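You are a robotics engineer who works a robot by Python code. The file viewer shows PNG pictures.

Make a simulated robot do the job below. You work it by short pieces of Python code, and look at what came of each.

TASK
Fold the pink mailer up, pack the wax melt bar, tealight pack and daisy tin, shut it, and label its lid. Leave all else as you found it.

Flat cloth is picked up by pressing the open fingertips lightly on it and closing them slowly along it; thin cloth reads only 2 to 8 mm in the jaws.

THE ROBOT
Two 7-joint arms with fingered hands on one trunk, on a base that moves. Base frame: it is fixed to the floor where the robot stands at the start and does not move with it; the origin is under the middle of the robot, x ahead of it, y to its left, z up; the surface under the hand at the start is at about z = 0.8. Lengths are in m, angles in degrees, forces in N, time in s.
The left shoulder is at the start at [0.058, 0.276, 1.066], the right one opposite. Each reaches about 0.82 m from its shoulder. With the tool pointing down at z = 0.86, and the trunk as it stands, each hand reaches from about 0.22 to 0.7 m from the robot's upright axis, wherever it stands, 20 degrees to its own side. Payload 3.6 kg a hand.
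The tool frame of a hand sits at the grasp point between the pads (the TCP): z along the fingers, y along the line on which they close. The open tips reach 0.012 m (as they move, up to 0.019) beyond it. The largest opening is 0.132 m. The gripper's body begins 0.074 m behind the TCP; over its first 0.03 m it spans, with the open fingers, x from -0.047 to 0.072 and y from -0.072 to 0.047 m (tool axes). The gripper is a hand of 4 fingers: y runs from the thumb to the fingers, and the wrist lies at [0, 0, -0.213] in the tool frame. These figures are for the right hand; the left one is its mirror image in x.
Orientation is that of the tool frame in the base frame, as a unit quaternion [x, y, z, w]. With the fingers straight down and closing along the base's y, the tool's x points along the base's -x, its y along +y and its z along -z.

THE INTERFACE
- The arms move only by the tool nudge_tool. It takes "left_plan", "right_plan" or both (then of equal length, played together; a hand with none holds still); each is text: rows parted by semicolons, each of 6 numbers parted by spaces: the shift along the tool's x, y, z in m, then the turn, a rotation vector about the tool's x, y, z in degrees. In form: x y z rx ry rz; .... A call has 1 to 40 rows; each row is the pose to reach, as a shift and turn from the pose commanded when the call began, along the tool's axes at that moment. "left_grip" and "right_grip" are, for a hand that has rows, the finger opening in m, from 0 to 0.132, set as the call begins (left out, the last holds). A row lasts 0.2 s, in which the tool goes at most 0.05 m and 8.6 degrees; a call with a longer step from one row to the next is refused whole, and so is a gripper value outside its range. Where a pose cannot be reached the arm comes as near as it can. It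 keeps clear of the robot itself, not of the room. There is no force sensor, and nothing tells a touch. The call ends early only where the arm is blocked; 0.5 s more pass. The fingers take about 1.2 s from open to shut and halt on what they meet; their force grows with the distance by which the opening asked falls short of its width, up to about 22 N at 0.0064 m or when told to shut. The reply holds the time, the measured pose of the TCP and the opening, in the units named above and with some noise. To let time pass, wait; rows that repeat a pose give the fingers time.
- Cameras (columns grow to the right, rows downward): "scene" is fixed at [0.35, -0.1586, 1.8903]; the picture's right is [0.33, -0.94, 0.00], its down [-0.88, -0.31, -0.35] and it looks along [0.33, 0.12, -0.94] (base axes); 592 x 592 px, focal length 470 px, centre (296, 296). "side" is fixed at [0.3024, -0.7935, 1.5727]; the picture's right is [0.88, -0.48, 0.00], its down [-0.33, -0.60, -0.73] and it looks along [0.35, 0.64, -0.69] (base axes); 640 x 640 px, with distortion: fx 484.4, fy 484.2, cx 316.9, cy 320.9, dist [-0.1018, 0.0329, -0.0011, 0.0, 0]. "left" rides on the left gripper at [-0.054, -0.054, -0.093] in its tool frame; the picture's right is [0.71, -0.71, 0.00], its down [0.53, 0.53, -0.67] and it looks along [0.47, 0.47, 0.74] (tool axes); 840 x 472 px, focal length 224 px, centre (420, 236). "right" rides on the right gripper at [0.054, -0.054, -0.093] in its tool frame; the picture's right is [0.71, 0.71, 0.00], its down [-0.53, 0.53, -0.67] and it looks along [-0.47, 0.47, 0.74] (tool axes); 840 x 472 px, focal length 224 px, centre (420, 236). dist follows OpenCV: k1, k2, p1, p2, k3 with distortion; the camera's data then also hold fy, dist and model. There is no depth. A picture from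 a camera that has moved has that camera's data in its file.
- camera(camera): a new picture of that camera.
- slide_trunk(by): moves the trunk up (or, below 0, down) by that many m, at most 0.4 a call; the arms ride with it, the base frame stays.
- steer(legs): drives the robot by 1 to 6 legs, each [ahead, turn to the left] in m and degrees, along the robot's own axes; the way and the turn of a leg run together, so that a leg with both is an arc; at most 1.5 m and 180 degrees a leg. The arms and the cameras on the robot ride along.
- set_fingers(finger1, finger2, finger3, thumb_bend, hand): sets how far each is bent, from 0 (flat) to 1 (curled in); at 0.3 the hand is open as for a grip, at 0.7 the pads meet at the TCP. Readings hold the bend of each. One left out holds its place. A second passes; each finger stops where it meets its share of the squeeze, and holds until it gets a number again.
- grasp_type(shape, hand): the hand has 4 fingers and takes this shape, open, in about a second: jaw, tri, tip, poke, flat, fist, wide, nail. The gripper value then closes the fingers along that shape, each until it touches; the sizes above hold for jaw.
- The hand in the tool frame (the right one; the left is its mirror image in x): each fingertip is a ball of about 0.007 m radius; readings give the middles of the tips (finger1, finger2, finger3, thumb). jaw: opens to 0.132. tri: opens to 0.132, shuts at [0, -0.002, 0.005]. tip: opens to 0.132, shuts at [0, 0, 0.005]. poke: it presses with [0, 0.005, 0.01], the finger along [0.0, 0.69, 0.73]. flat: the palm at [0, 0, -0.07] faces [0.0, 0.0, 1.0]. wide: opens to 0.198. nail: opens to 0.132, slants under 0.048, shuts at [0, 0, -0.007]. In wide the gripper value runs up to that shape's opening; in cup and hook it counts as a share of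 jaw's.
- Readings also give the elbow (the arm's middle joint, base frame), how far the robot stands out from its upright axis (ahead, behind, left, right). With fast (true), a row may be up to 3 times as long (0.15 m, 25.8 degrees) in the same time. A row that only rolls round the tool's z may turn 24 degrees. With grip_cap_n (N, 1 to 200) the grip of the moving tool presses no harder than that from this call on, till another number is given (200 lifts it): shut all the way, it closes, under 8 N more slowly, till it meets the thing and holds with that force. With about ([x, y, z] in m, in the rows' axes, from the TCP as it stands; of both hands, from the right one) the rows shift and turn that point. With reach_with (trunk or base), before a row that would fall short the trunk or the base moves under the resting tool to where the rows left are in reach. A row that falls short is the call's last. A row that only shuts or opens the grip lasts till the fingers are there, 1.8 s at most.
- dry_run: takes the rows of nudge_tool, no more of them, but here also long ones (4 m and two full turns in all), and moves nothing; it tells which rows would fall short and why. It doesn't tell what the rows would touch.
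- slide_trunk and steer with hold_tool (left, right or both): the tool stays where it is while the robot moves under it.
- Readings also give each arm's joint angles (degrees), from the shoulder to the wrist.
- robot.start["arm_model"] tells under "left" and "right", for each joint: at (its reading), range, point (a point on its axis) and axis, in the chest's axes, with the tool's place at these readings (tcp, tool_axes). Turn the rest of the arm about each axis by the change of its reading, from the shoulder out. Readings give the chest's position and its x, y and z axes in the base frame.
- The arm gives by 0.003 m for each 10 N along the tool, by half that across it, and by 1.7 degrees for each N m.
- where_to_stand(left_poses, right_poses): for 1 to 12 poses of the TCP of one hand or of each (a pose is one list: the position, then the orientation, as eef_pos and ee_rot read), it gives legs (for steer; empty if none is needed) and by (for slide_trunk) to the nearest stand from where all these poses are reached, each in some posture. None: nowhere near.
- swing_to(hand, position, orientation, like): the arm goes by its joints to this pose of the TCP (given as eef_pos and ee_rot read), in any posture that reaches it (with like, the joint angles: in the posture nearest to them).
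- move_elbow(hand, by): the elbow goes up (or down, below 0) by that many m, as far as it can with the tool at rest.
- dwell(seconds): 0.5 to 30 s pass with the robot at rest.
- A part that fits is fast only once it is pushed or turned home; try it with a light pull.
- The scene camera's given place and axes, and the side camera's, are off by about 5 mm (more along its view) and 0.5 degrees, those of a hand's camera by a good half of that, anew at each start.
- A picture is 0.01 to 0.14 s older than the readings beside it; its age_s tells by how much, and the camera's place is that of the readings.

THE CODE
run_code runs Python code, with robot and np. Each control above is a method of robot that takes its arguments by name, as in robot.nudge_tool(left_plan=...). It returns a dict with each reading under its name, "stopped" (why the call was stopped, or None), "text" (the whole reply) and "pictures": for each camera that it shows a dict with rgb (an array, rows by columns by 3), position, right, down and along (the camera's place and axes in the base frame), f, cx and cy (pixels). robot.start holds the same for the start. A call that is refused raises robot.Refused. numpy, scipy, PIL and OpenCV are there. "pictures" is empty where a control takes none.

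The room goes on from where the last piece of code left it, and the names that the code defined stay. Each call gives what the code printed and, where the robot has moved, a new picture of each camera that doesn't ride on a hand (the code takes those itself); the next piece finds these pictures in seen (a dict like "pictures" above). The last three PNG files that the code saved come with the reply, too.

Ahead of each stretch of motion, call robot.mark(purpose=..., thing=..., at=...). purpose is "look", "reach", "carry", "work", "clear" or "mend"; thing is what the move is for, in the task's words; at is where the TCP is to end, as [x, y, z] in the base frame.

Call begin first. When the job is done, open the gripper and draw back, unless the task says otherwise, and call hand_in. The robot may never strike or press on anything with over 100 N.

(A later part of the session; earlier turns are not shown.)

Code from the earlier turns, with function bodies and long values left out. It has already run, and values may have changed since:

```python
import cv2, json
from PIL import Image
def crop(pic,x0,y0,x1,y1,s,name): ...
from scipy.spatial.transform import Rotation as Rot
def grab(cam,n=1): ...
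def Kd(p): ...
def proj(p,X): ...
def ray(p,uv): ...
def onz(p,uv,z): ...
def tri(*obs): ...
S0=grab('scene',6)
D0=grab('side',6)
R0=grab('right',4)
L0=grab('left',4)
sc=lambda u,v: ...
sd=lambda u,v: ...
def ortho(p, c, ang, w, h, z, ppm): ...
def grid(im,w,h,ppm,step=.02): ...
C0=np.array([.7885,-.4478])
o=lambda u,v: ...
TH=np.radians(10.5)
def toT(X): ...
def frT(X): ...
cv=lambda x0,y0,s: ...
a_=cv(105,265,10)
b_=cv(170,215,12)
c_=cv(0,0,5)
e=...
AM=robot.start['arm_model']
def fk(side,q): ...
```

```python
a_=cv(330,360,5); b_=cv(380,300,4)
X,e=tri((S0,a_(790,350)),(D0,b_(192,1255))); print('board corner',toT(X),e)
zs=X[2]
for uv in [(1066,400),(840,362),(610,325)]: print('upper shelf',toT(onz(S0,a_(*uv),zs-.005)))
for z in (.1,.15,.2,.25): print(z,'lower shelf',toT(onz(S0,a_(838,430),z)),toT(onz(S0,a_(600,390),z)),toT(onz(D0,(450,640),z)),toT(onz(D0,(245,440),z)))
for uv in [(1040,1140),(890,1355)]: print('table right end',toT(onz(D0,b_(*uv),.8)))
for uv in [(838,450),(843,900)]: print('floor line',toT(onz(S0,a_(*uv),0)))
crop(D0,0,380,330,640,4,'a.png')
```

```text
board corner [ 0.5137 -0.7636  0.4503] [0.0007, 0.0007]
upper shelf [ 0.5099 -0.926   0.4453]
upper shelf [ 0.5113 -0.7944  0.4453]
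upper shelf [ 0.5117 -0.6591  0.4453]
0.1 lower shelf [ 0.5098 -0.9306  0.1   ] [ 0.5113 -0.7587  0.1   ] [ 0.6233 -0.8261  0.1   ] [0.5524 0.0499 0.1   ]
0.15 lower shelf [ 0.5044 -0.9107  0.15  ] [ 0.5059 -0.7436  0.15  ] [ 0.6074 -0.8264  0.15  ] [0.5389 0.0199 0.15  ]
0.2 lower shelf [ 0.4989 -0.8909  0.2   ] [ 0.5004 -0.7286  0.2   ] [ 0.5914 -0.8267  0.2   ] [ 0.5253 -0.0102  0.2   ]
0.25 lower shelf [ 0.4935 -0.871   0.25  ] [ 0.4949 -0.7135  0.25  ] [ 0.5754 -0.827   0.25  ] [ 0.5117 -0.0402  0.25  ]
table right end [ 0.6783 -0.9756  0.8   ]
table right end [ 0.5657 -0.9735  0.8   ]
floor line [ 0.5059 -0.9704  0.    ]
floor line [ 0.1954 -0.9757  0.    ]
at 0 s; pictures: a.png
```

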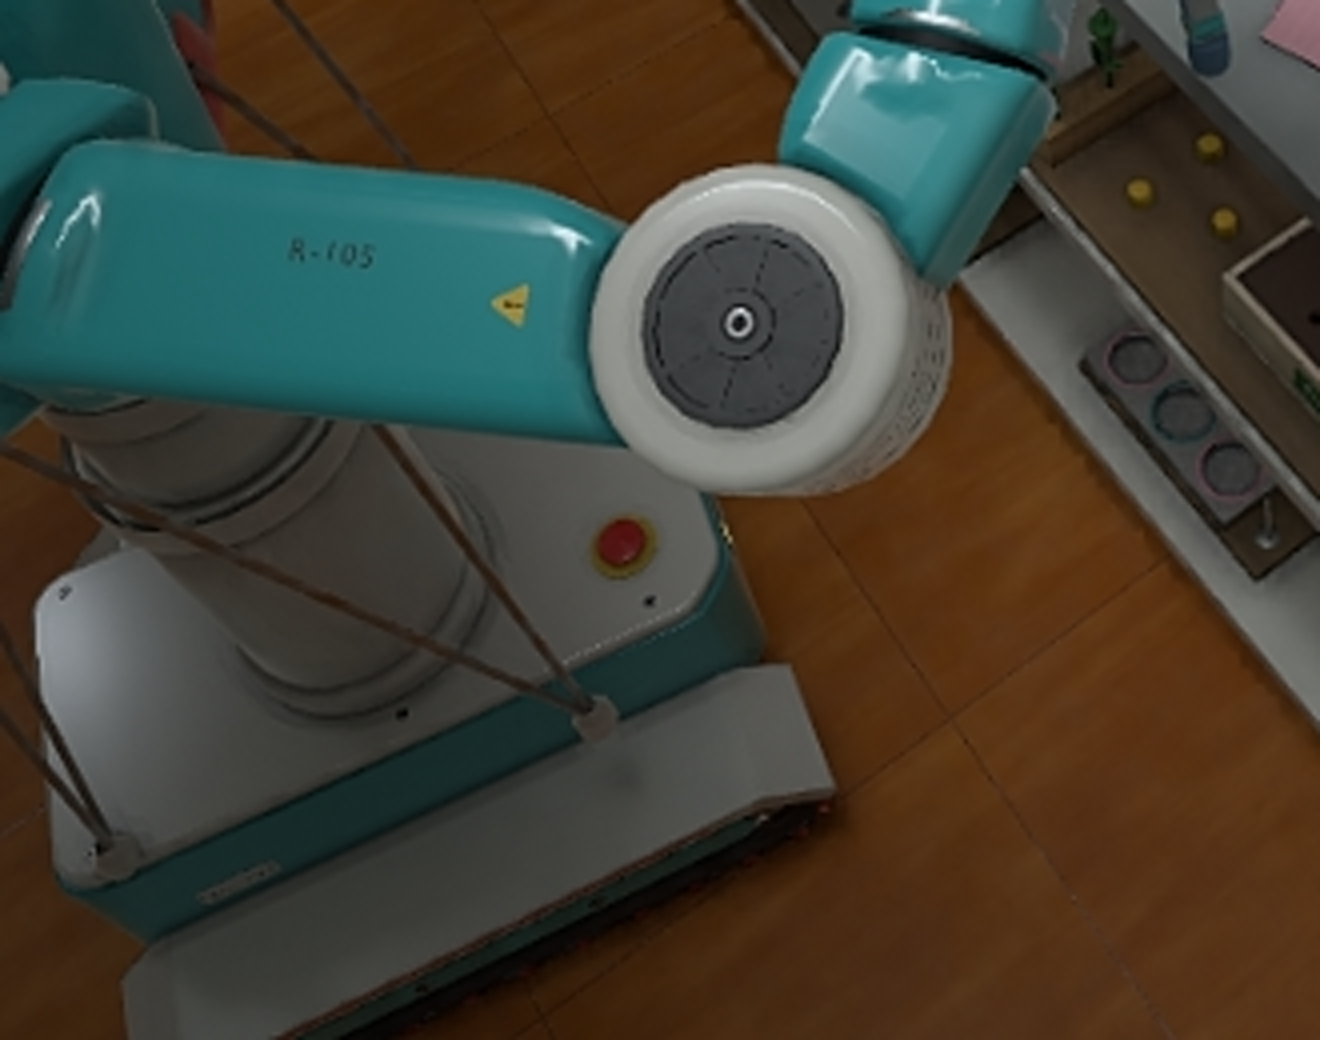

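```python
from scipy.optimize import least_squares
from scipy.interpolate import PchipInterpolator, CubicSpline
from scipy.spatial.transform import Slerp, RotationSpline
RT=Rot.from_euler('z',TH).as_matrix()   # table frame -> base frame
def ik(side,p,R,q0,w=0.02,elb=None):
    rg=np.array(AM[side]['range'])
    def f(q):
        pp,RR,pts,_=fk(side,q)
        r=list((pp-p)*1000)+list(Rot.from_matrix(RR@R.T).as_rotvec()*200)+list(w*(q-q0))
        if elb is not None: r.append(elb(pts))
        return r
    s=least_squares(f,np.clip(q0,rg[:,0]+1.1,rg[:,1]-1.1),bounds=(rg[:,0]+1,rg[:,1]-1),max_nfev=60)
    return s.x,np.linalg.norm(s.fun[:6])
def frame(z,y):
    z=np.array(z,float);z/=np.linalg.norm(z);y=np.array(y,float);y=y-z*(y@z);y/=np.linalg.norm(y)
    return np.stack([np.cross(y,z),y,z],1)
Rc0=np.array(robot.start['chest axes']).T
for h in (0,.1,.2):
    cp=np.array([.2+.0176,-.39,1.0478+h])
    for side,p,z,y in [('right',(.59,-.5,.815),(0,0,-1),(0,1,0)),('right',(.59,-.77,.815),(0,.3,-1),(0,1,0)),('right',(.70,-.69,.815),(0,.3,-1),(0,1,0)),('right',(.47,-.56,.79),(.3,0,-1),(1,0,0)),('left',(.59,-.46,.815),(0,0,-1),(0,1,0))]:
        pc=Rc0.T@(np.array(p)-cp); Rr=Rc0.T@frame(z,y)
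        out=[]
        for el in (None,lambda pts:20*(abs(pts[3][1])-.3)):
            q,e=ik(side,pc,Rr,np.array(AM[side]['at']),elb=el,w=.02 if el is None else .001)
            E=Rc0@fk(side,q)[2][3]+cp
            out.append((np.round(q).astype(int).tolist(),round(e,1),np.round(E,2).tolist()))
        print(h,side,p,*out)
```

```text
0 right (0.59, -0.5, 0.815) ([64, 34, -51, 114, 73, -109, -7], np.float64(0.0), [0.53, -0.77, 0.94]) ([60, 31, -46, 114, 69, -114, -9], np.float64(0.0), [0.52, -0.76, 0.92])
0 right (0.59, -0.77, 0.815) ([25, 76, -16, 113, 94, -89, -56], np.float64(0.0), [0.34, -0.96, 0.98]) ([124, 87, -146, 113, 126, -43, -74], np.float64(0.1), [0.38, -0.92, 1.2])
0 right (0.7, -0.69, 0.815) ([51, 57, -33, 93, 85, -94, -53], np.float64(0.0), [0.45, -0.89, 0.96]) ([43, 39, -9, 92, 65, -114, -58], np.float64(0.1), [0.46, -0.83, 0.88])
0 right (0.47, -0.56, 0.79) ([56, 40, -62, 143, 59, -114, 103], np.float64(34.1), [0.5, -0.81, 0.91]) ([56, 40, -62, 143, 59, -114, 103], np.float64(34.1), [0.5, -0.81, 0.91])
0 left (0.59, -0.46, 0.815) ([87, 10, -69, 85, -100, 94, 0], np.float64(0.0), [0.56, -0.17, 1.01]) ([90, 11, -73, 85, -96, 90, 1], np.float64(0.0), [0.56, -0.17, 1.03])
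0.1 right (0.59, -0.5, 0.815) ([54, 32, -58, 109, 60, -101, -13], np.float64(0.0), [0.5, -0.77, 0.99]) ([42, 22, -43, 108, 46, -114, -24], np.float64(0.0), [0.46, -0.74, 0.93])
0.1 right (0.59, -0.77, 0.815) ([21, 71, -27, 107, 85, -77, -61], np.float64(0.0), [0.33, -0.96, 1.05]) ([14, 36, 8, 107, 56, -114, -74], np.float64(0.1), [0.32, -0.85, 0.91])
0.1 right (0.7, -0.69, 0.815) ([44, 53, -39, 87, 79, -83, -59], np.float64(0.0), [0.44, -0.88, 1.02]) ([35, 21, 4, 86, 39, -114, -77], np.float64(0.1), [0.43, -0.77, 0.91])
0.1 right (0.47, -0.56, 0.79) ([12, 28, -48, 141, 11, -114, 61], np.float64(0.0), [0.3, -0.8, 0.87]) ([11, 28, -47, 141, 10, -114, 60], np.float64(0.3), [0.3, -0.8, 0.87])
0.1 left (0.59, -0.46, 0.815) ([78, 7, -76, 79, -108, 86, -3], np.float64(0.0), [0.55, -0.18, 1.06]) ([75, 6, -73, 79, -112, 88, -4], np.float64(0.1), [0.54, -0.18, 1.05])
0.2 right (0.59, -0.5, 0.815) ([47, 28, -64, 97, 50, -89, -20], np.float64(0.0), [0.47, -0.76, 1.05]) ([87, 29, -115, 97, 78, -48, 1], np.float64(0.0), [0.57, -0.71, 1.22])
0.2 right (0.59, -0.77, 0.815) ([21, 64, -37, 96, 78, -67, -67], np.float64(0.0), [0.34, -0.94, 1.11]) ([15, 10, 25, 96, 22, -114, -104], np.float64(0.0), [0.33, -0.73, 0.95])
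0.2 right (0.7, -0.69, 0.815) ([41, 46, -44, 75, 74, -73, -67], np.float64(0.0), [0.44, -0.86, 1.08]) ([33, 5, 21, 74, 13, -105, -99], np.float64(0.0), [0.42, -0.69, 0.99])
0.2 right (0.47, -0.56, 0.79) ([5, 30, -52, 126, 4, -93, 59], np.float64(0.0), [0.26, -0.81, 0.97]) ([-14, 7, -32, 125, -11, -91, 27], np.float64(0.0), [0.16, -0.69, 0.95])
0.2 left (0.59, -0.46, 0.815) ([70, 1, -83, 66, -114, 76, -9], np.float64(0.0), [0.52, -0.19, 1.11]) ([64, 0, -74, 66, -123, 82, -12], np.float64(0.1), [0.51, -0.19, 1.09])
at 0 s; pictures: none, as the robot has not moved
```

```python
ST={'r':robot.start}
CMD={}
def meas(s,r=None):
    r=r or ST['r']; return RT.T@np.array(r[s+'_eef_pos']), RT.T@Rot.from_quat(r[s+'_ee_rot']).as_matrix()
def sync(*ss):
    for s in ss or ('left','right'): CMD[s]=meas(s)
def rep(r=None,hands=('left','right')):
    r=r or ST['r']
    if r.get('stopped'): print('STOPPED',r['stopped'])
    for s in hands:
        p,R=meas(s,r); 
        print(s,'p',p,'err mm',np.round((p-CMD[s][0])*1000,1),'rot err',np.round(np.degrees(Rot.from_matrix(R@CMD[s][1].T).as_rotvec()),1),'w',r[s+'_gripper_width'],'q',r[s+'_joint angles'],'elbow',np.round(toT(r[s+'_elbow']),3))
def upd(r):
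    ST['r']={**ST['r'],**r}; return r
def path(s,wps,v=.03,w=6.5,ease=True,start=None):
    """smooth path through waypoints [(p,R)], table frame; returns dense samples and a cost-length"""
    P_=[start or CMD[s]]+[(np.array(p,float),R) for p,R in wps]
    for i in range(1,len(P_)):
        if P_[i][1] is None: P_[i]=(P_[i][0],P_[i-1][1])
    d=[max(np.linalg.norm(b[0]-a[0])/v,np.degrees(Rot.from_matrix(b[1]@a[1].T).magnitude())/w,1e-3) for a,b in zip(P_[:-1],P_[1:])]
    t=np.r_[0,np.cumsum(d)]
    fp=PchipInterpolator(t,np.array([a[0] for a in P_])); fr=Slerp(t,Rot.from_matrix(np.array([a[1] for a in P_])))
    return fp,fr,t[-1]
def sample(pt,n,ease=True):
    fp,fr,T=pt; u=np.arange(1,n+1)/n
    if ease and n>3: u=.6*u+.4*(u*u*(3-2*u))
    tt=np.clip(u*T,0,T); return [(fp(x),fr(x).as_matrix()) for x in tt]
def rows(s,poses):
    p0,R0_=CMD[s]; out=[]
    for p,R in poses:
        out.append(' '.join('%.5f'%x for x in list(R0_.T@(p-p0))+list(np.degrees(Rot.from_matrix(R0_.T@R).as_rotvec()))))
    return '; '.join(out)
def okstep(s,poses):
    a=CMD[s]
    for b in poses:
        if np.linalg.norm(b[0]-a[0])>.049 or np.degrees(Rot.from_matrix(b[1]@a[1].T).magnitude())>8.4: return False
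        a=b
    return True
def play(plans,dry=False,quiet=False,**kw):
    args={s+'_plan':rows(s,p) for s,p in plans.items()}
    if dry:
        r=robot.dry_run(**args); print('dry:',r['text']); return r
    r=upd(robot.nudge_tool(**args,**kw))
    for s,p in plans.items(): CMD[s]=p[-1]
    ex=[l for l in r['text'].split('\n') if not l.startswith(('clock','left_','right_','trunk travel','robot x','stands out','chest '))]
    if ex: print('TEXT',ex)
    if not quiet: rep(r,tuple(plans))
    return r
def plan(left=None,right=None,v=.03,w=6.5,nmin=1):
    pts={s:path(s,x,v,w) for s,x in (('left',left),('right',right)) if x is not None}
    n=max(nmin,int(np.ceil(max(p[2] for p in pts.values()))))
    while True:
        pl={s:sample(p,n) for s,p in pts.items()}
        if all(okstep(s,p) for s,p in pl.items()): break
        n+=1
    assert n<=40,n
    return pl
def go(left=None,right=None,v=.03,w=6.5,nmin=1,dry=False,quiet=False,**kw):
    return play(plan(left,right,v,w,nmin),dry=dry,quiet=quiet,**kw)
def mark(purpose,thing,at): robot.mark(purpose=purpose,thing=thing,at=[round(float(x),3) for x in frT(at)])
def down(yaw): # tool down, tool y at heading yaw (deg, table frame)
    a=np.radians(yaw); return frame((0,0,-1),(np.cos(a),np.sin(a),0))
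sync()
mark('reach','pink mailer',(.694,-.584,.815))
r=upd(robot.slide_trunk(by=.16,hold_tool='both')); print(r['text']); sync()
go(right=[(toT((.40,-.17,.97)),RT.T@down(90))]); print(ST['r']['stands out'])
```

```text
clock: 3.1
left_eef_pos: [0.4037, 0.1123, 0.9958]
left_ee_rot: [-0.001, 1.0, 0.0, -0.002]
left_gripper_width: 0.1322
left_shape: jaw
left_bend: [0.3, 0.3, 0.3, 0.3]
left_fingertips: [[-0.0727, 0.0001, 0.0057], [0.0, 0.0738, 0.0048], [0.0732, 0.0003, 0.0045], [-0.0007, -0.0728, 0.005]]
left_joint angles: [73.4, 39.3, -62.0, 108.6, -96.6, 97.8, -8.6]
left_elbow: [0.3344, 0.3868, 1.177]
right_eef_pos: [0.5114, -0.2791, 0.9519]
right_ee_rot: [0.0, 1.0, 0.0, -0.001]
right_gripper_width: 0.1318
right_shape: jaw
right_bend: [0.3, 0.3, 0.3, 0.3]
right_fingertips: [[0.0717, -0.0002, 0.0047], [0.0006, 0.0727, 0.0053], [-0.072, -0.0001, 0.0045], [0.0004, -0.0735, 0.005]]
right_joint angles: [58.3, 48.7, -47.5, 87.5, 73.0, -98.6, -46.4]
right_elbow: [0.2849, -0.4561, 1.1314]
trunk travel left (down, up): [-0.485, 0.191]
robot x, y, heading: [0.0023, 0.0034, -0.0]
stands out: [0.592, 0.25, 0.451, 0.532]
chest position: [0.0039, 0.0002, 1.2056]
chest axes: [[0.9999, 0.0, -0.0141], [0.0, 1.0, 0.0], [0.0141, 0.0, 0.9999]]
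TEXT ["right joints allow a turn about the tool's z of: [190.0, -160.0]"]
right p [ 0.3628 -0.2399  0.9733] err mm [0.5 0.1 3.3] rot err [0.  0.1 0. ] w 0.1318 q [62.1, 45.9, -55.3, 113.8, 78.1, -100.5, -14.8] elbow [ 0.214 -0.485  1.143]
[0.485, 0.25, 0.451, 0.505]
at 5 s; pictures: scene, side
```

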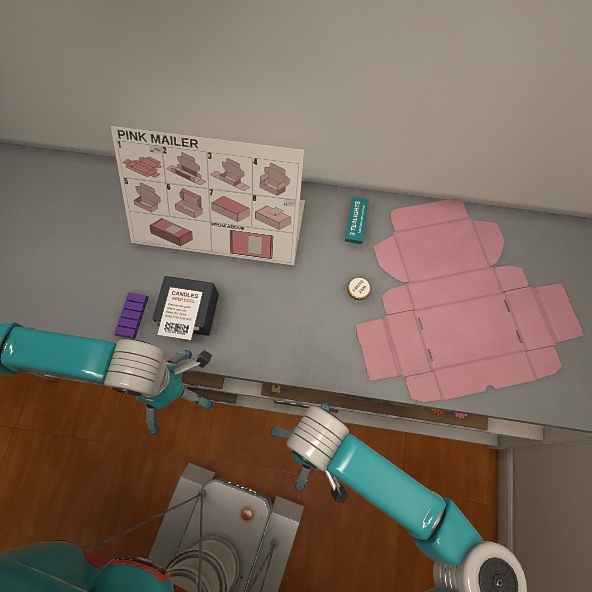

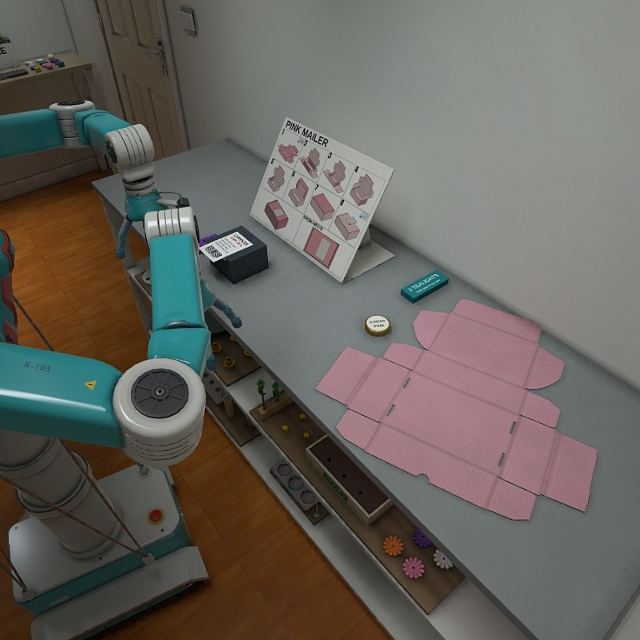

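```python
S1=grab('scene',4); D1=grab('side',4)
mark('reach','pink mailer',(.60,-.52,.97))
r=upd(robot.steer(legs=[[0,-79.5],[.15,0],[.31,90]])); print(r['text']); sync()
print(toT(r['robot x, y, heading'][:2])); rep()
```

```text
clock: 14.7
left_eef_pos: [0.635, -0.1164, 0.9975]
left_ee_rot: [-0.126, 0.992, 0.0, -0.001]
left_gripper_width: 0.1322
left_shape: jaw
left_bend: [0.3, 0.3, 0.3, 0.3]
left_fingertips: [[-0.0727, 0.0001, 0.0057], [0.0, 0.0738, 0.0048], [0.0732, 0.0003, 0.0045], [-0.0007, -0.0728, 0.005]]
left_joint angles: [73.1, 39.5, -62.1, 108.8, -96.8, 97.6, -8.6]
left_elbow: [0.4936, 0.1378, 1.1757]
right_eef_pos: [0.7012, -0.3895, 0.9734]
right_ee_rot: [-0.125, 0.992, -0.001, -0.001]
right_gripper_width: 0.1318
right_shape: jaw
right_bend: [0.3, 0.3, 0.3, 0.3]
right_fingertips: [[0.0717, -0.0002, 0.0047], [0.0006, 0.0727, 0.0053], [-0.072, -0.0001, 0.0045], [0.0004, -0.0735, 0.005]]
right_joint angles: [62.2, 45.8, -55.3, 113.9, 78.1, -100.5, -14.6]
right_elbow: [0.671, -0.6779, 1.1435]
trunk travel left (down, up): [-0.486, 0.189]
robot x, y, heading: [0.2749, -0.3257, 14.5]
stands out: [0.483, 0.257, 0.452, 0.505]
chest position: [0.2747, -0.3244, 1.2083]
chest axes: [[0.9683, 0.2495, -0.0129], [-0.2496, 0.9684, 0.0001], [0.0125, 0.0032, 0.9999]]
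cut short: leg 3
[ 0.2109 -0.3703]
left p [ 0.6032 -0.2302  0.9975] err mm [0. 0. 0.] rot err [0. 0. 0.] w 0.1322 q [73.1, 39.5, -62.1, 108.8, -96.8, 97.6, -8.6] elbow [0.51  0.046 1.176]
right p [ 0.6185 -0.5108  0.9734] err mm [0. 0. 0.] rot err [0. 0. 0.] w 0.1318 q [62.2, 45.8, -55.3, 113.9, 78.1, -100.5, -14.6] elbow [ 0.536 -0.789  1.144]
at 15 s; pictures: scene, side
```

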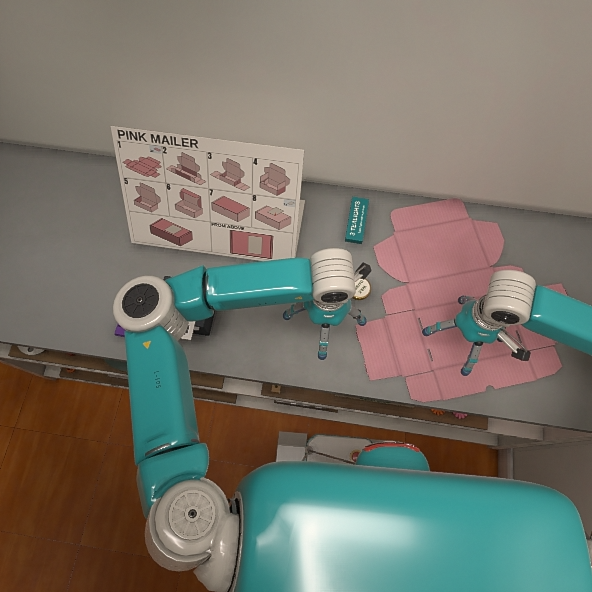

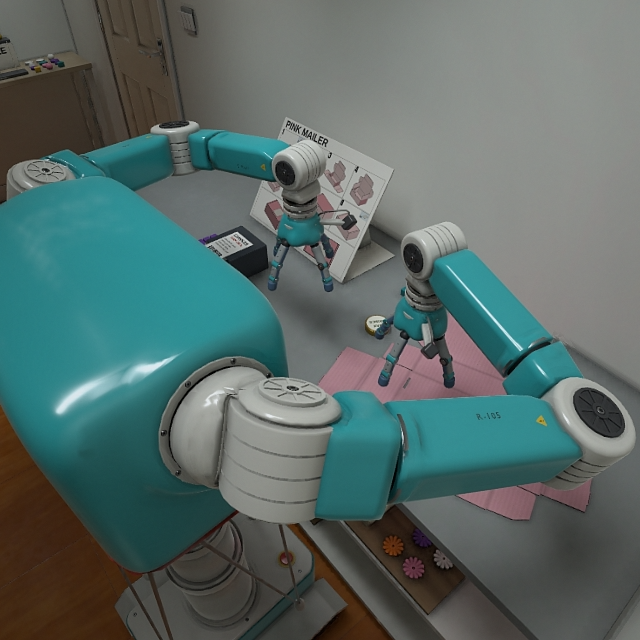

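```python
print(r['stopped'],[k for k in r if 'cut' in k or 'bump' in k])
def show(p,name,s=2): Image.fromarray(cv2.resize(p['rgb'],None,fx=s,fy=s,interpolation=cv2.INTER_CUBIC)).save(name)
R1=grab('right',3); L1=grab('left',3)
show(R1,'a.png'); show(L1,'b.png')
D2=grab('side',3); crop(D2,220,130,480,410,5,'c.png')
```

```text
None ['cut short']
at 15 s; pictures: a.png, b.png, c.png
```

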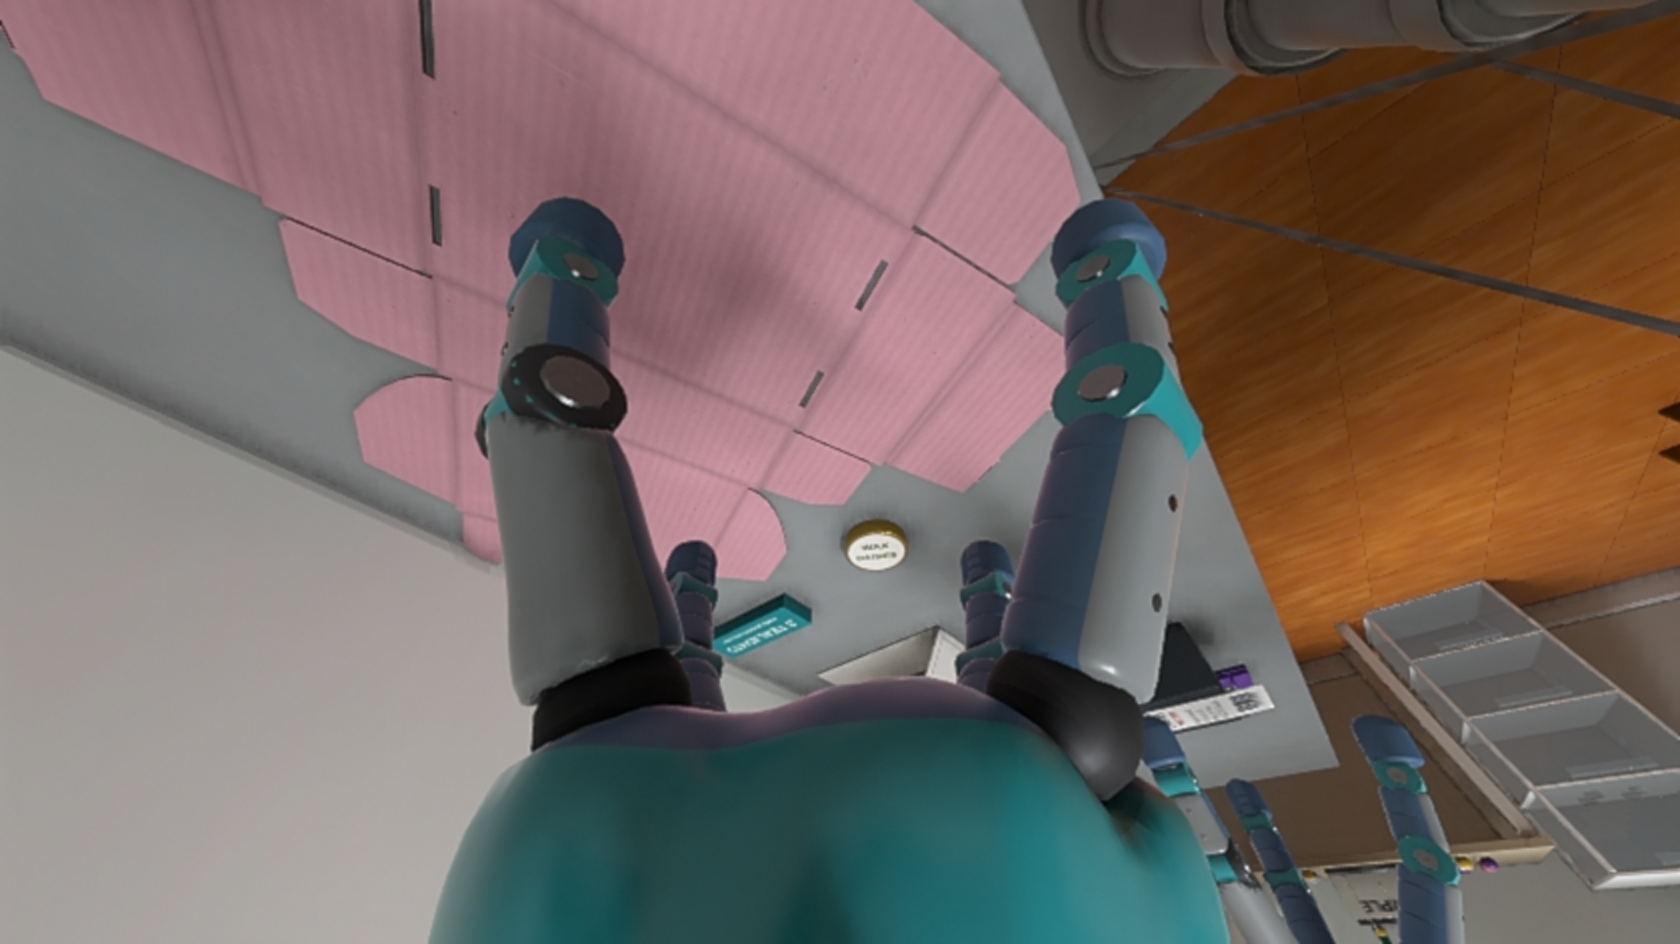

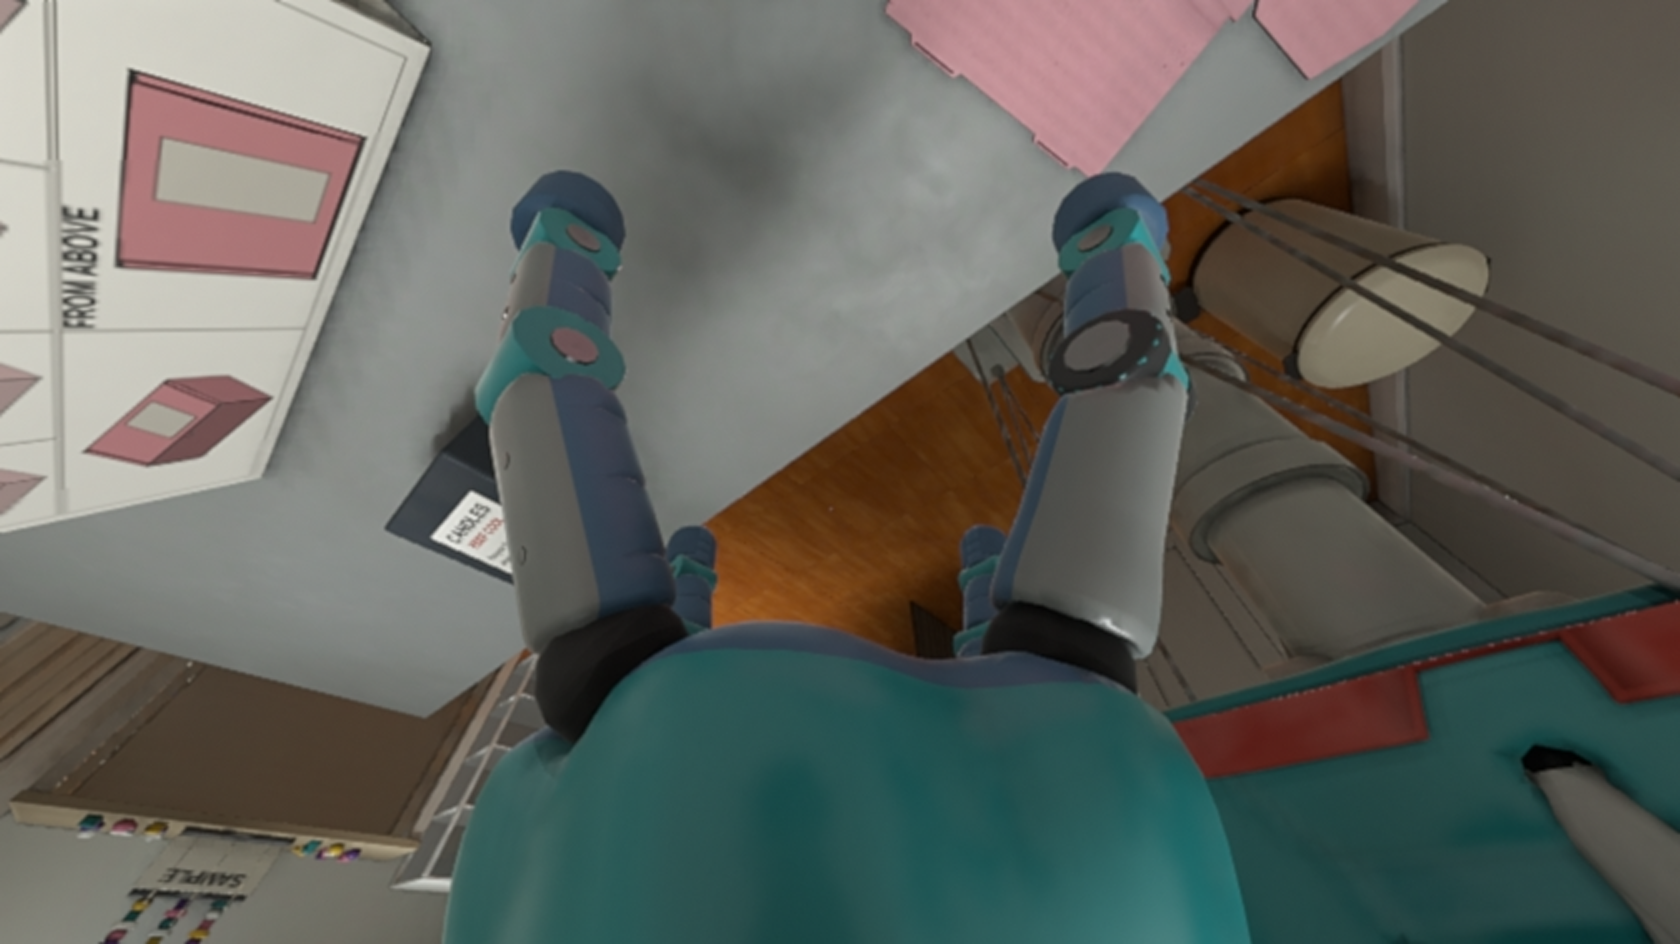

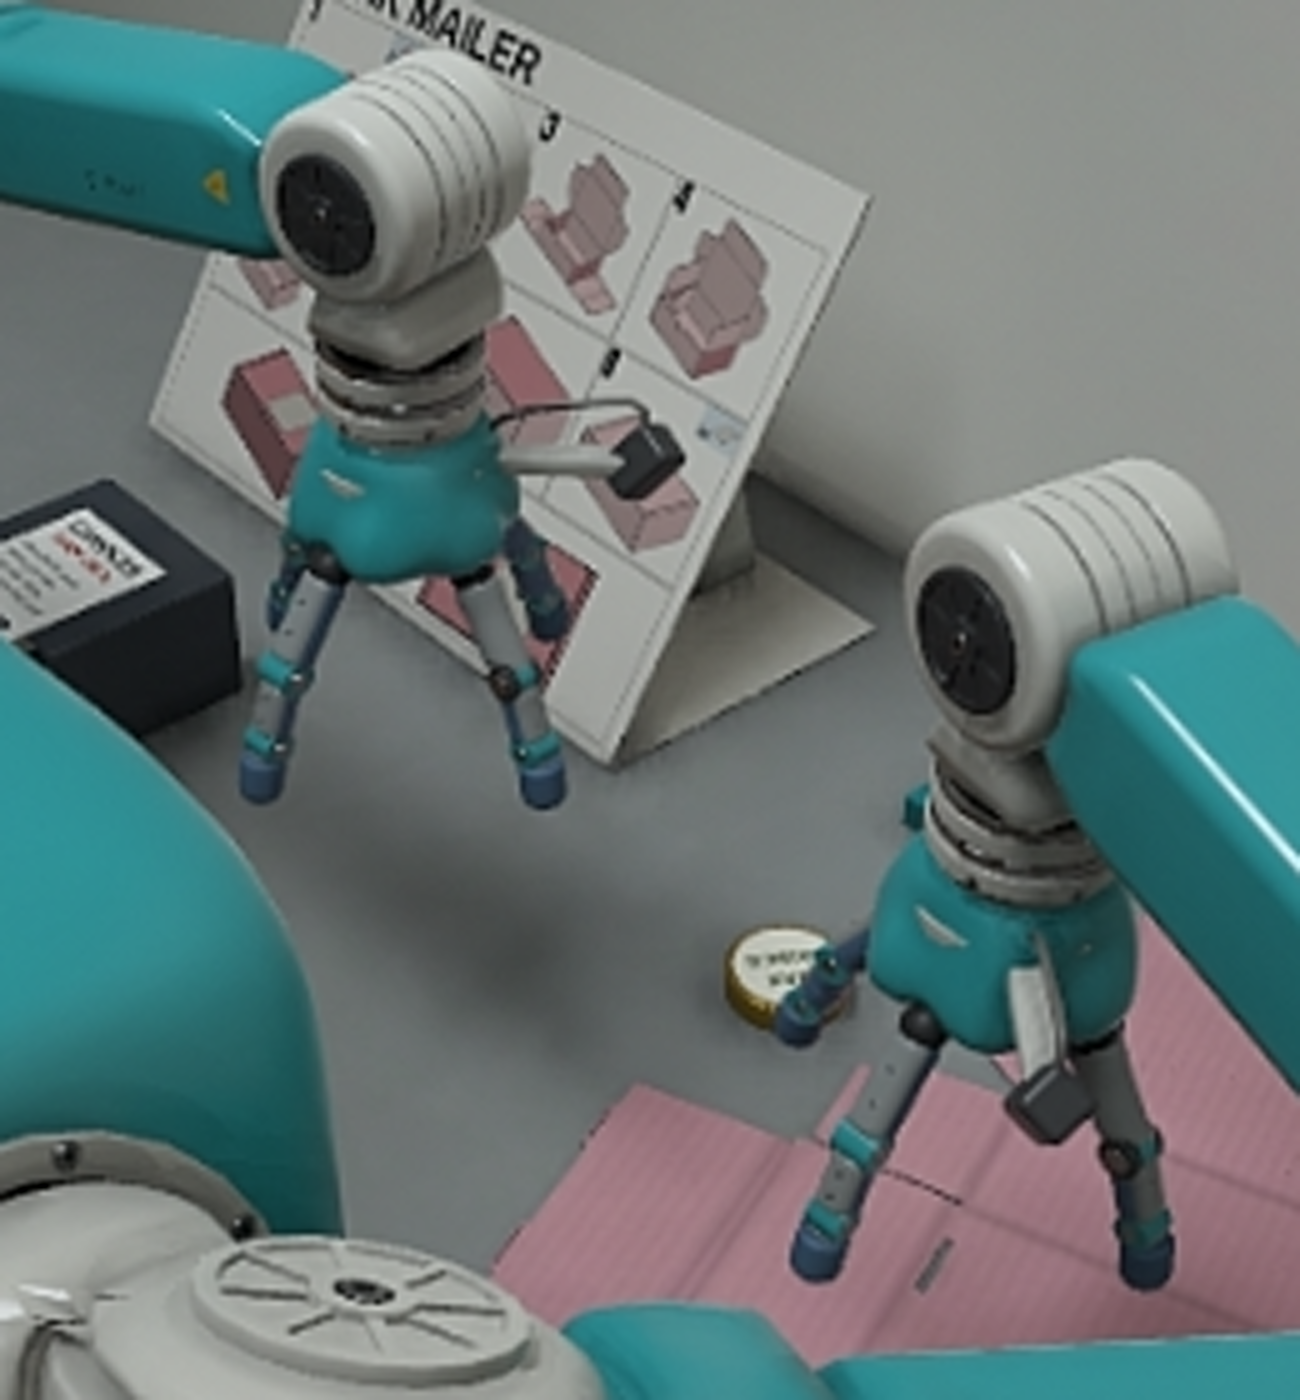

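```python
crop(R1,560,345,760,472,8,'a.png')
crop(R0,650,370,840,472,8,'b.png')
# card: rectify the FROM ABOVE panel
src=np.float32([[118,266],[131,70],[367,138],[315,278]])/2
dst=np.float32([[100,100],[100+928,100],[100+928,100+600],[100,700]])
Hh=cv2.getPerspectiveTransform(src,dst)
Image.fromarray(cv2.warpPerspective(L1['rgb'],Hh,(1128,800),flags=cv2.INTER_CUBIC)).save('c.png')
```

```text
at 15 s; pictures: a.png, b.png, c.png
```

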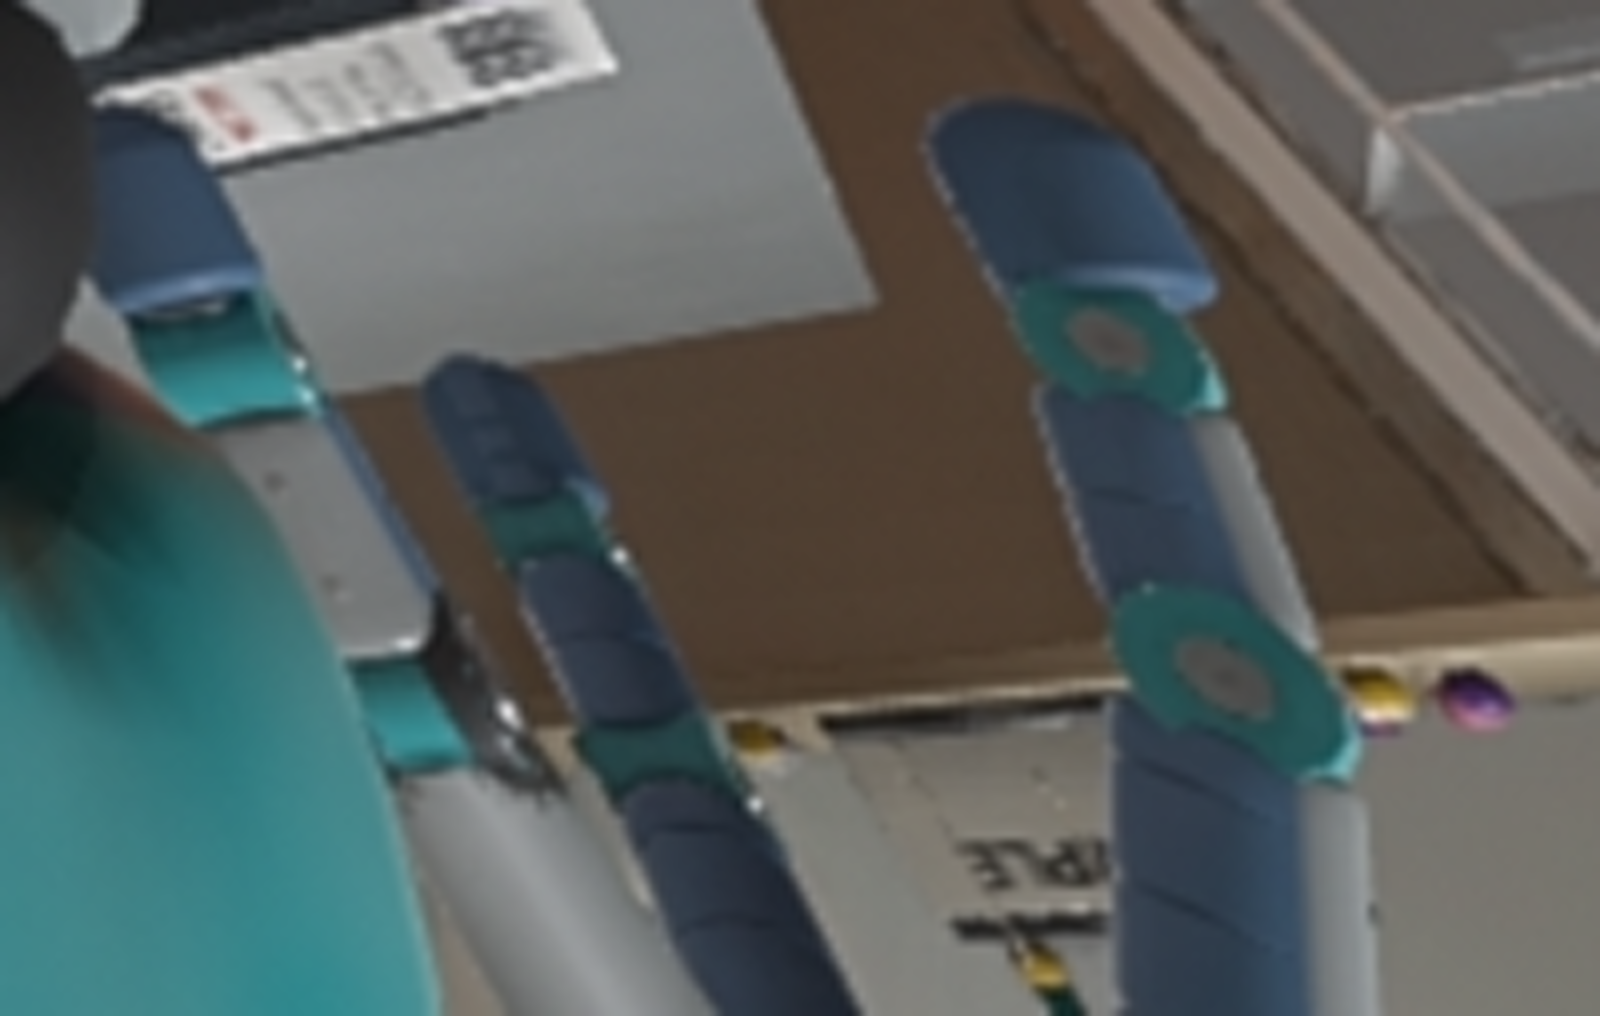

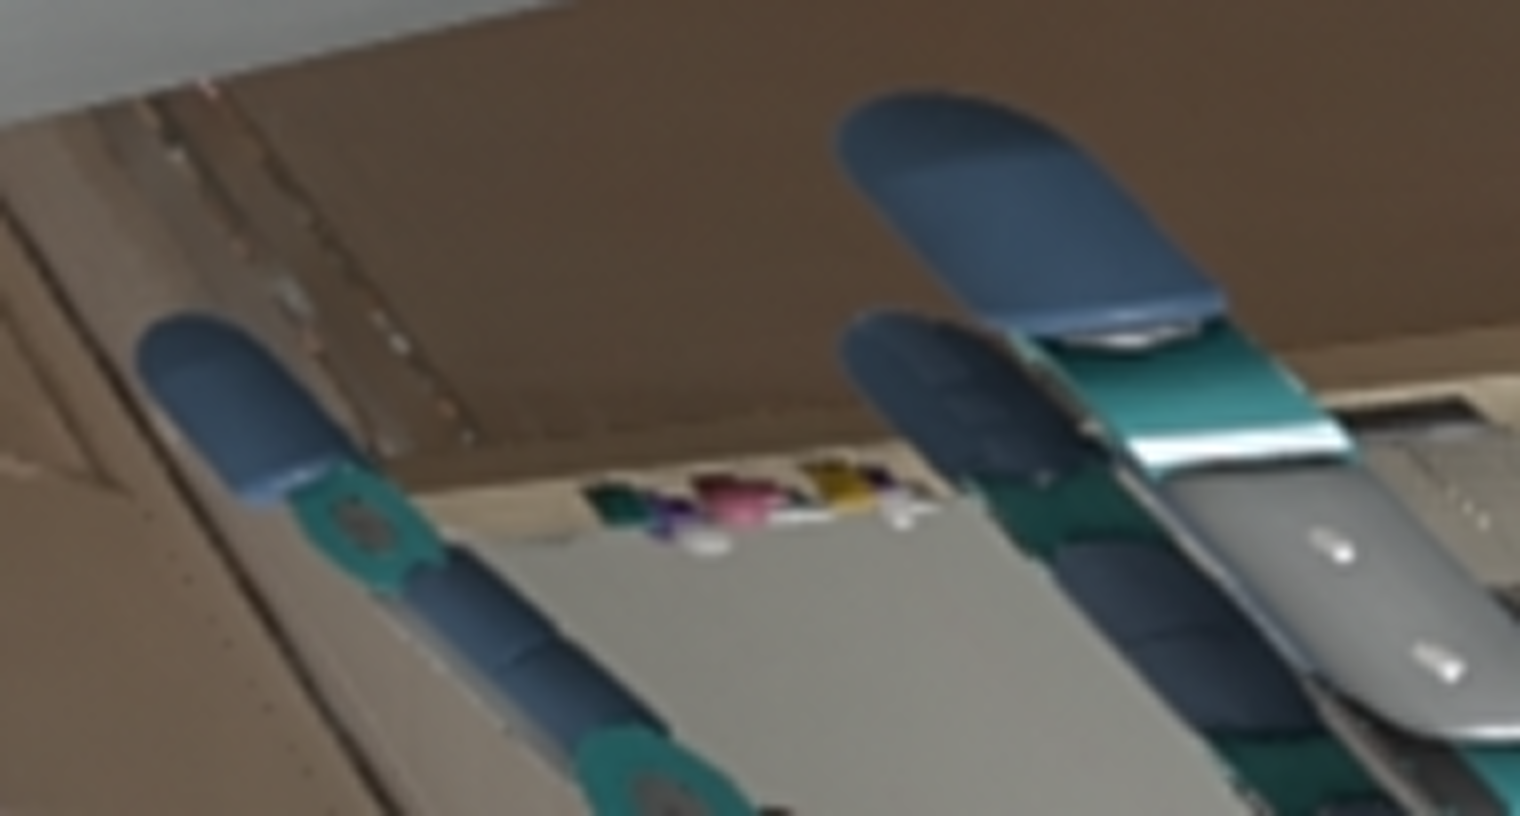

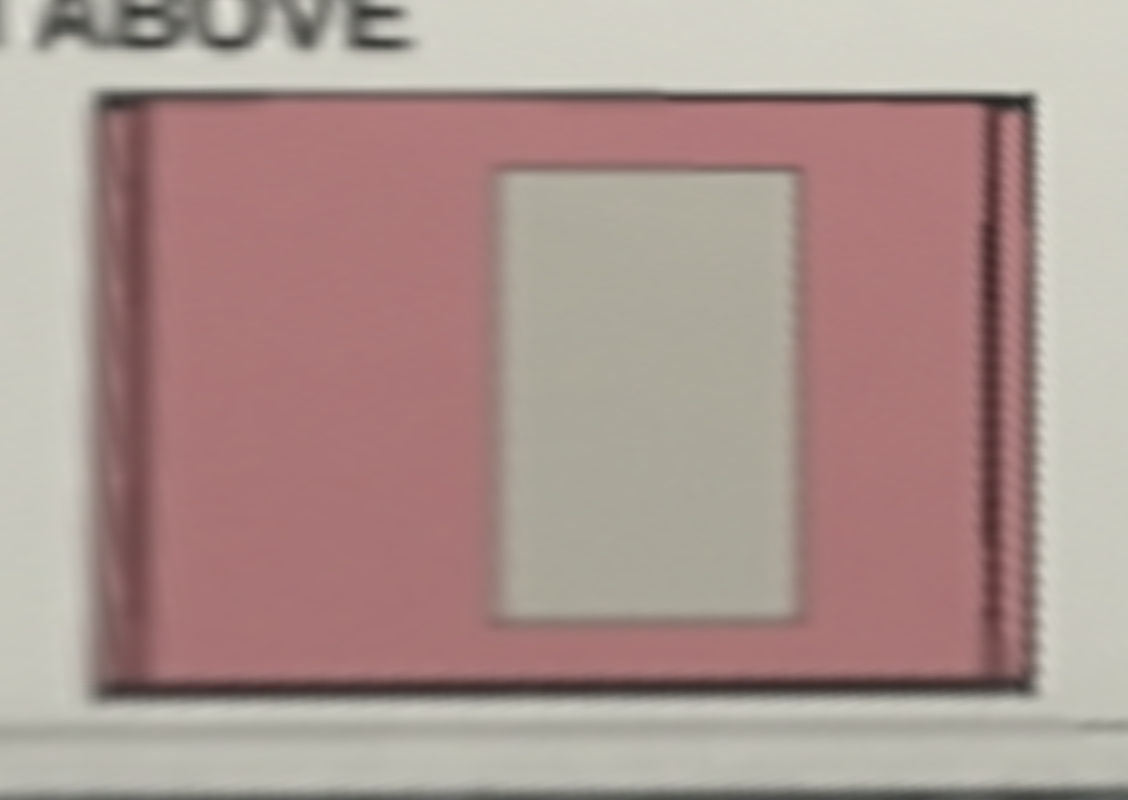

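```python
def B2T(B,X):  # box frame (X right,Y back,Z up from table) -> table frame
    a=np.radians(B[2]); X=np.array(X,float)
    return np.array([B[0]+X[1]*np.cos(a)+X[0]*np.sin(a),B[1]+X[1]*np.sin(a)-X[0]*np.cos(a),.8+(X[2] if len(X)>2 else 0)])
def Bdir(B,d): return B2T(B,d)-B2T(B,(0,0,0))
def T2B(B,p):
    a=np.radians(B[2]); d=np.array(p[:2])-B[:2]
    return np.array([d[0]*np.sin(a)-d[1]*np.cos(a),d[0]*np.cos(a)+d[1]*np.sin(a),p[2]-.8])
half=[(.1135,-.146),(.16,-.142),(.184,-.129),(.184,-.076),(.188,-.075),(.267,-.068),(.267,.068),(.188,.075),(.184,.076),(.184,.129),(.16,.142),(.11,.146),(.13,.158),(.15,.18),(.168,.212),(.168,.263),(.105,.287),(.101,.293),(.101,.35),(.09,.36)]
poly=np.array(half+[(-x,y) for x,y in half[::-1]])
def clear(B,pt,rad):
    Q=np.array([B2T(B,p)[:2] for p in poly],np.float32)*1000
    return -cv2.pointPolygonTest(Q,(pt[0]*1000,pt[1]*1000),True)/1000-rad
BA=np.array([.6937,-.584,20.4]); BB=np.array([.595,-.515,0.]); BM=np.array([.645,-.56,9.])
for t in np.linspace(0,1,9):
    B=PchipInterpolator([0,.5,1],[BA,BM,BB])(t); print(B,round(clear(B,(.757,-.311),.03),3),round(clear(B,(.886,-.305),0),3),round(max(B2T(B,p)[0] for p in poly),3))
HX=np.array([.055,0,0])
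def holdpose(B,z): return (B2T(B,HX+[0,0,z]),down(135+B[2]))
p,R=holdpose(BA,.035)
go(right=[(p+[-.01,.01,.05],down(145)),(p,R)],dry=True)
mark('reach','pink mailer',holdpose(BA,.018)[0])
go(right=[(p+[-.01,.01,.05],down(145)),(p,R)],right_grip=.1)
print(ST['r']['right_fingertips'])
R2=grab('right',3); S2=grab('scene',3); D2=grab('side',3); show(R2,'a.png')
```

```text
[ 0.6937 -0.584  20.4   ] 0.026 0.03 1.062
[ 0.6816 -0.5798 17.3184] 0.025 0.036 1.052
[ 0.6695 -0.5742 14.3824] 0.024 0.041 1.041
[ 0.6573 -0.5675 11.6051] 0.021 0.045 1.028
[ 0.645 -0.56   9.   ] 0.019 0.049 1.015
[ 0.6326 -0.5512  6.5449] 0.016 0.051 1.001
[ 0.6202 -0.5405  4.2176] 0.013 0.051 0.986
[ 0.6076 -0.5284  2.0316] 0.01 0.051 0.971
[ 0.595 -0.515  0.   ] 0.009 0.05 0.955
dry: every row is in reach
right fingertips at the last pose, as now bent (base frame): [[0.8, -0.564, 0.829], [0.748, -0.477, 0.829], [0.835, -0.425, 0.83], [0.888, -0.512, 0.829]]
TEXT ["right joints allow a turn about the tool's z of: [340.0, -60.0]"]
right p [ 0.7144 -0.6352  0.8347] err mm [ 1.5  0.3 -0.3] rot err [0.4 0.1 0. ] w 0.0971 q [52.6, 51.5, -62.6, 86.3, 71.8, -79.0, -108.2] elbow [ 0.503 -0.824  1.113]
[[0.0564, -0.0009, 0.0043], [-0.0006, 0.0557, 0.0049], [-0.0559, -0.0005, 0.0049], [-0.0002, -0.0565, 0.0049]]
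at 17 s; pictures: scene, side, a.png
```

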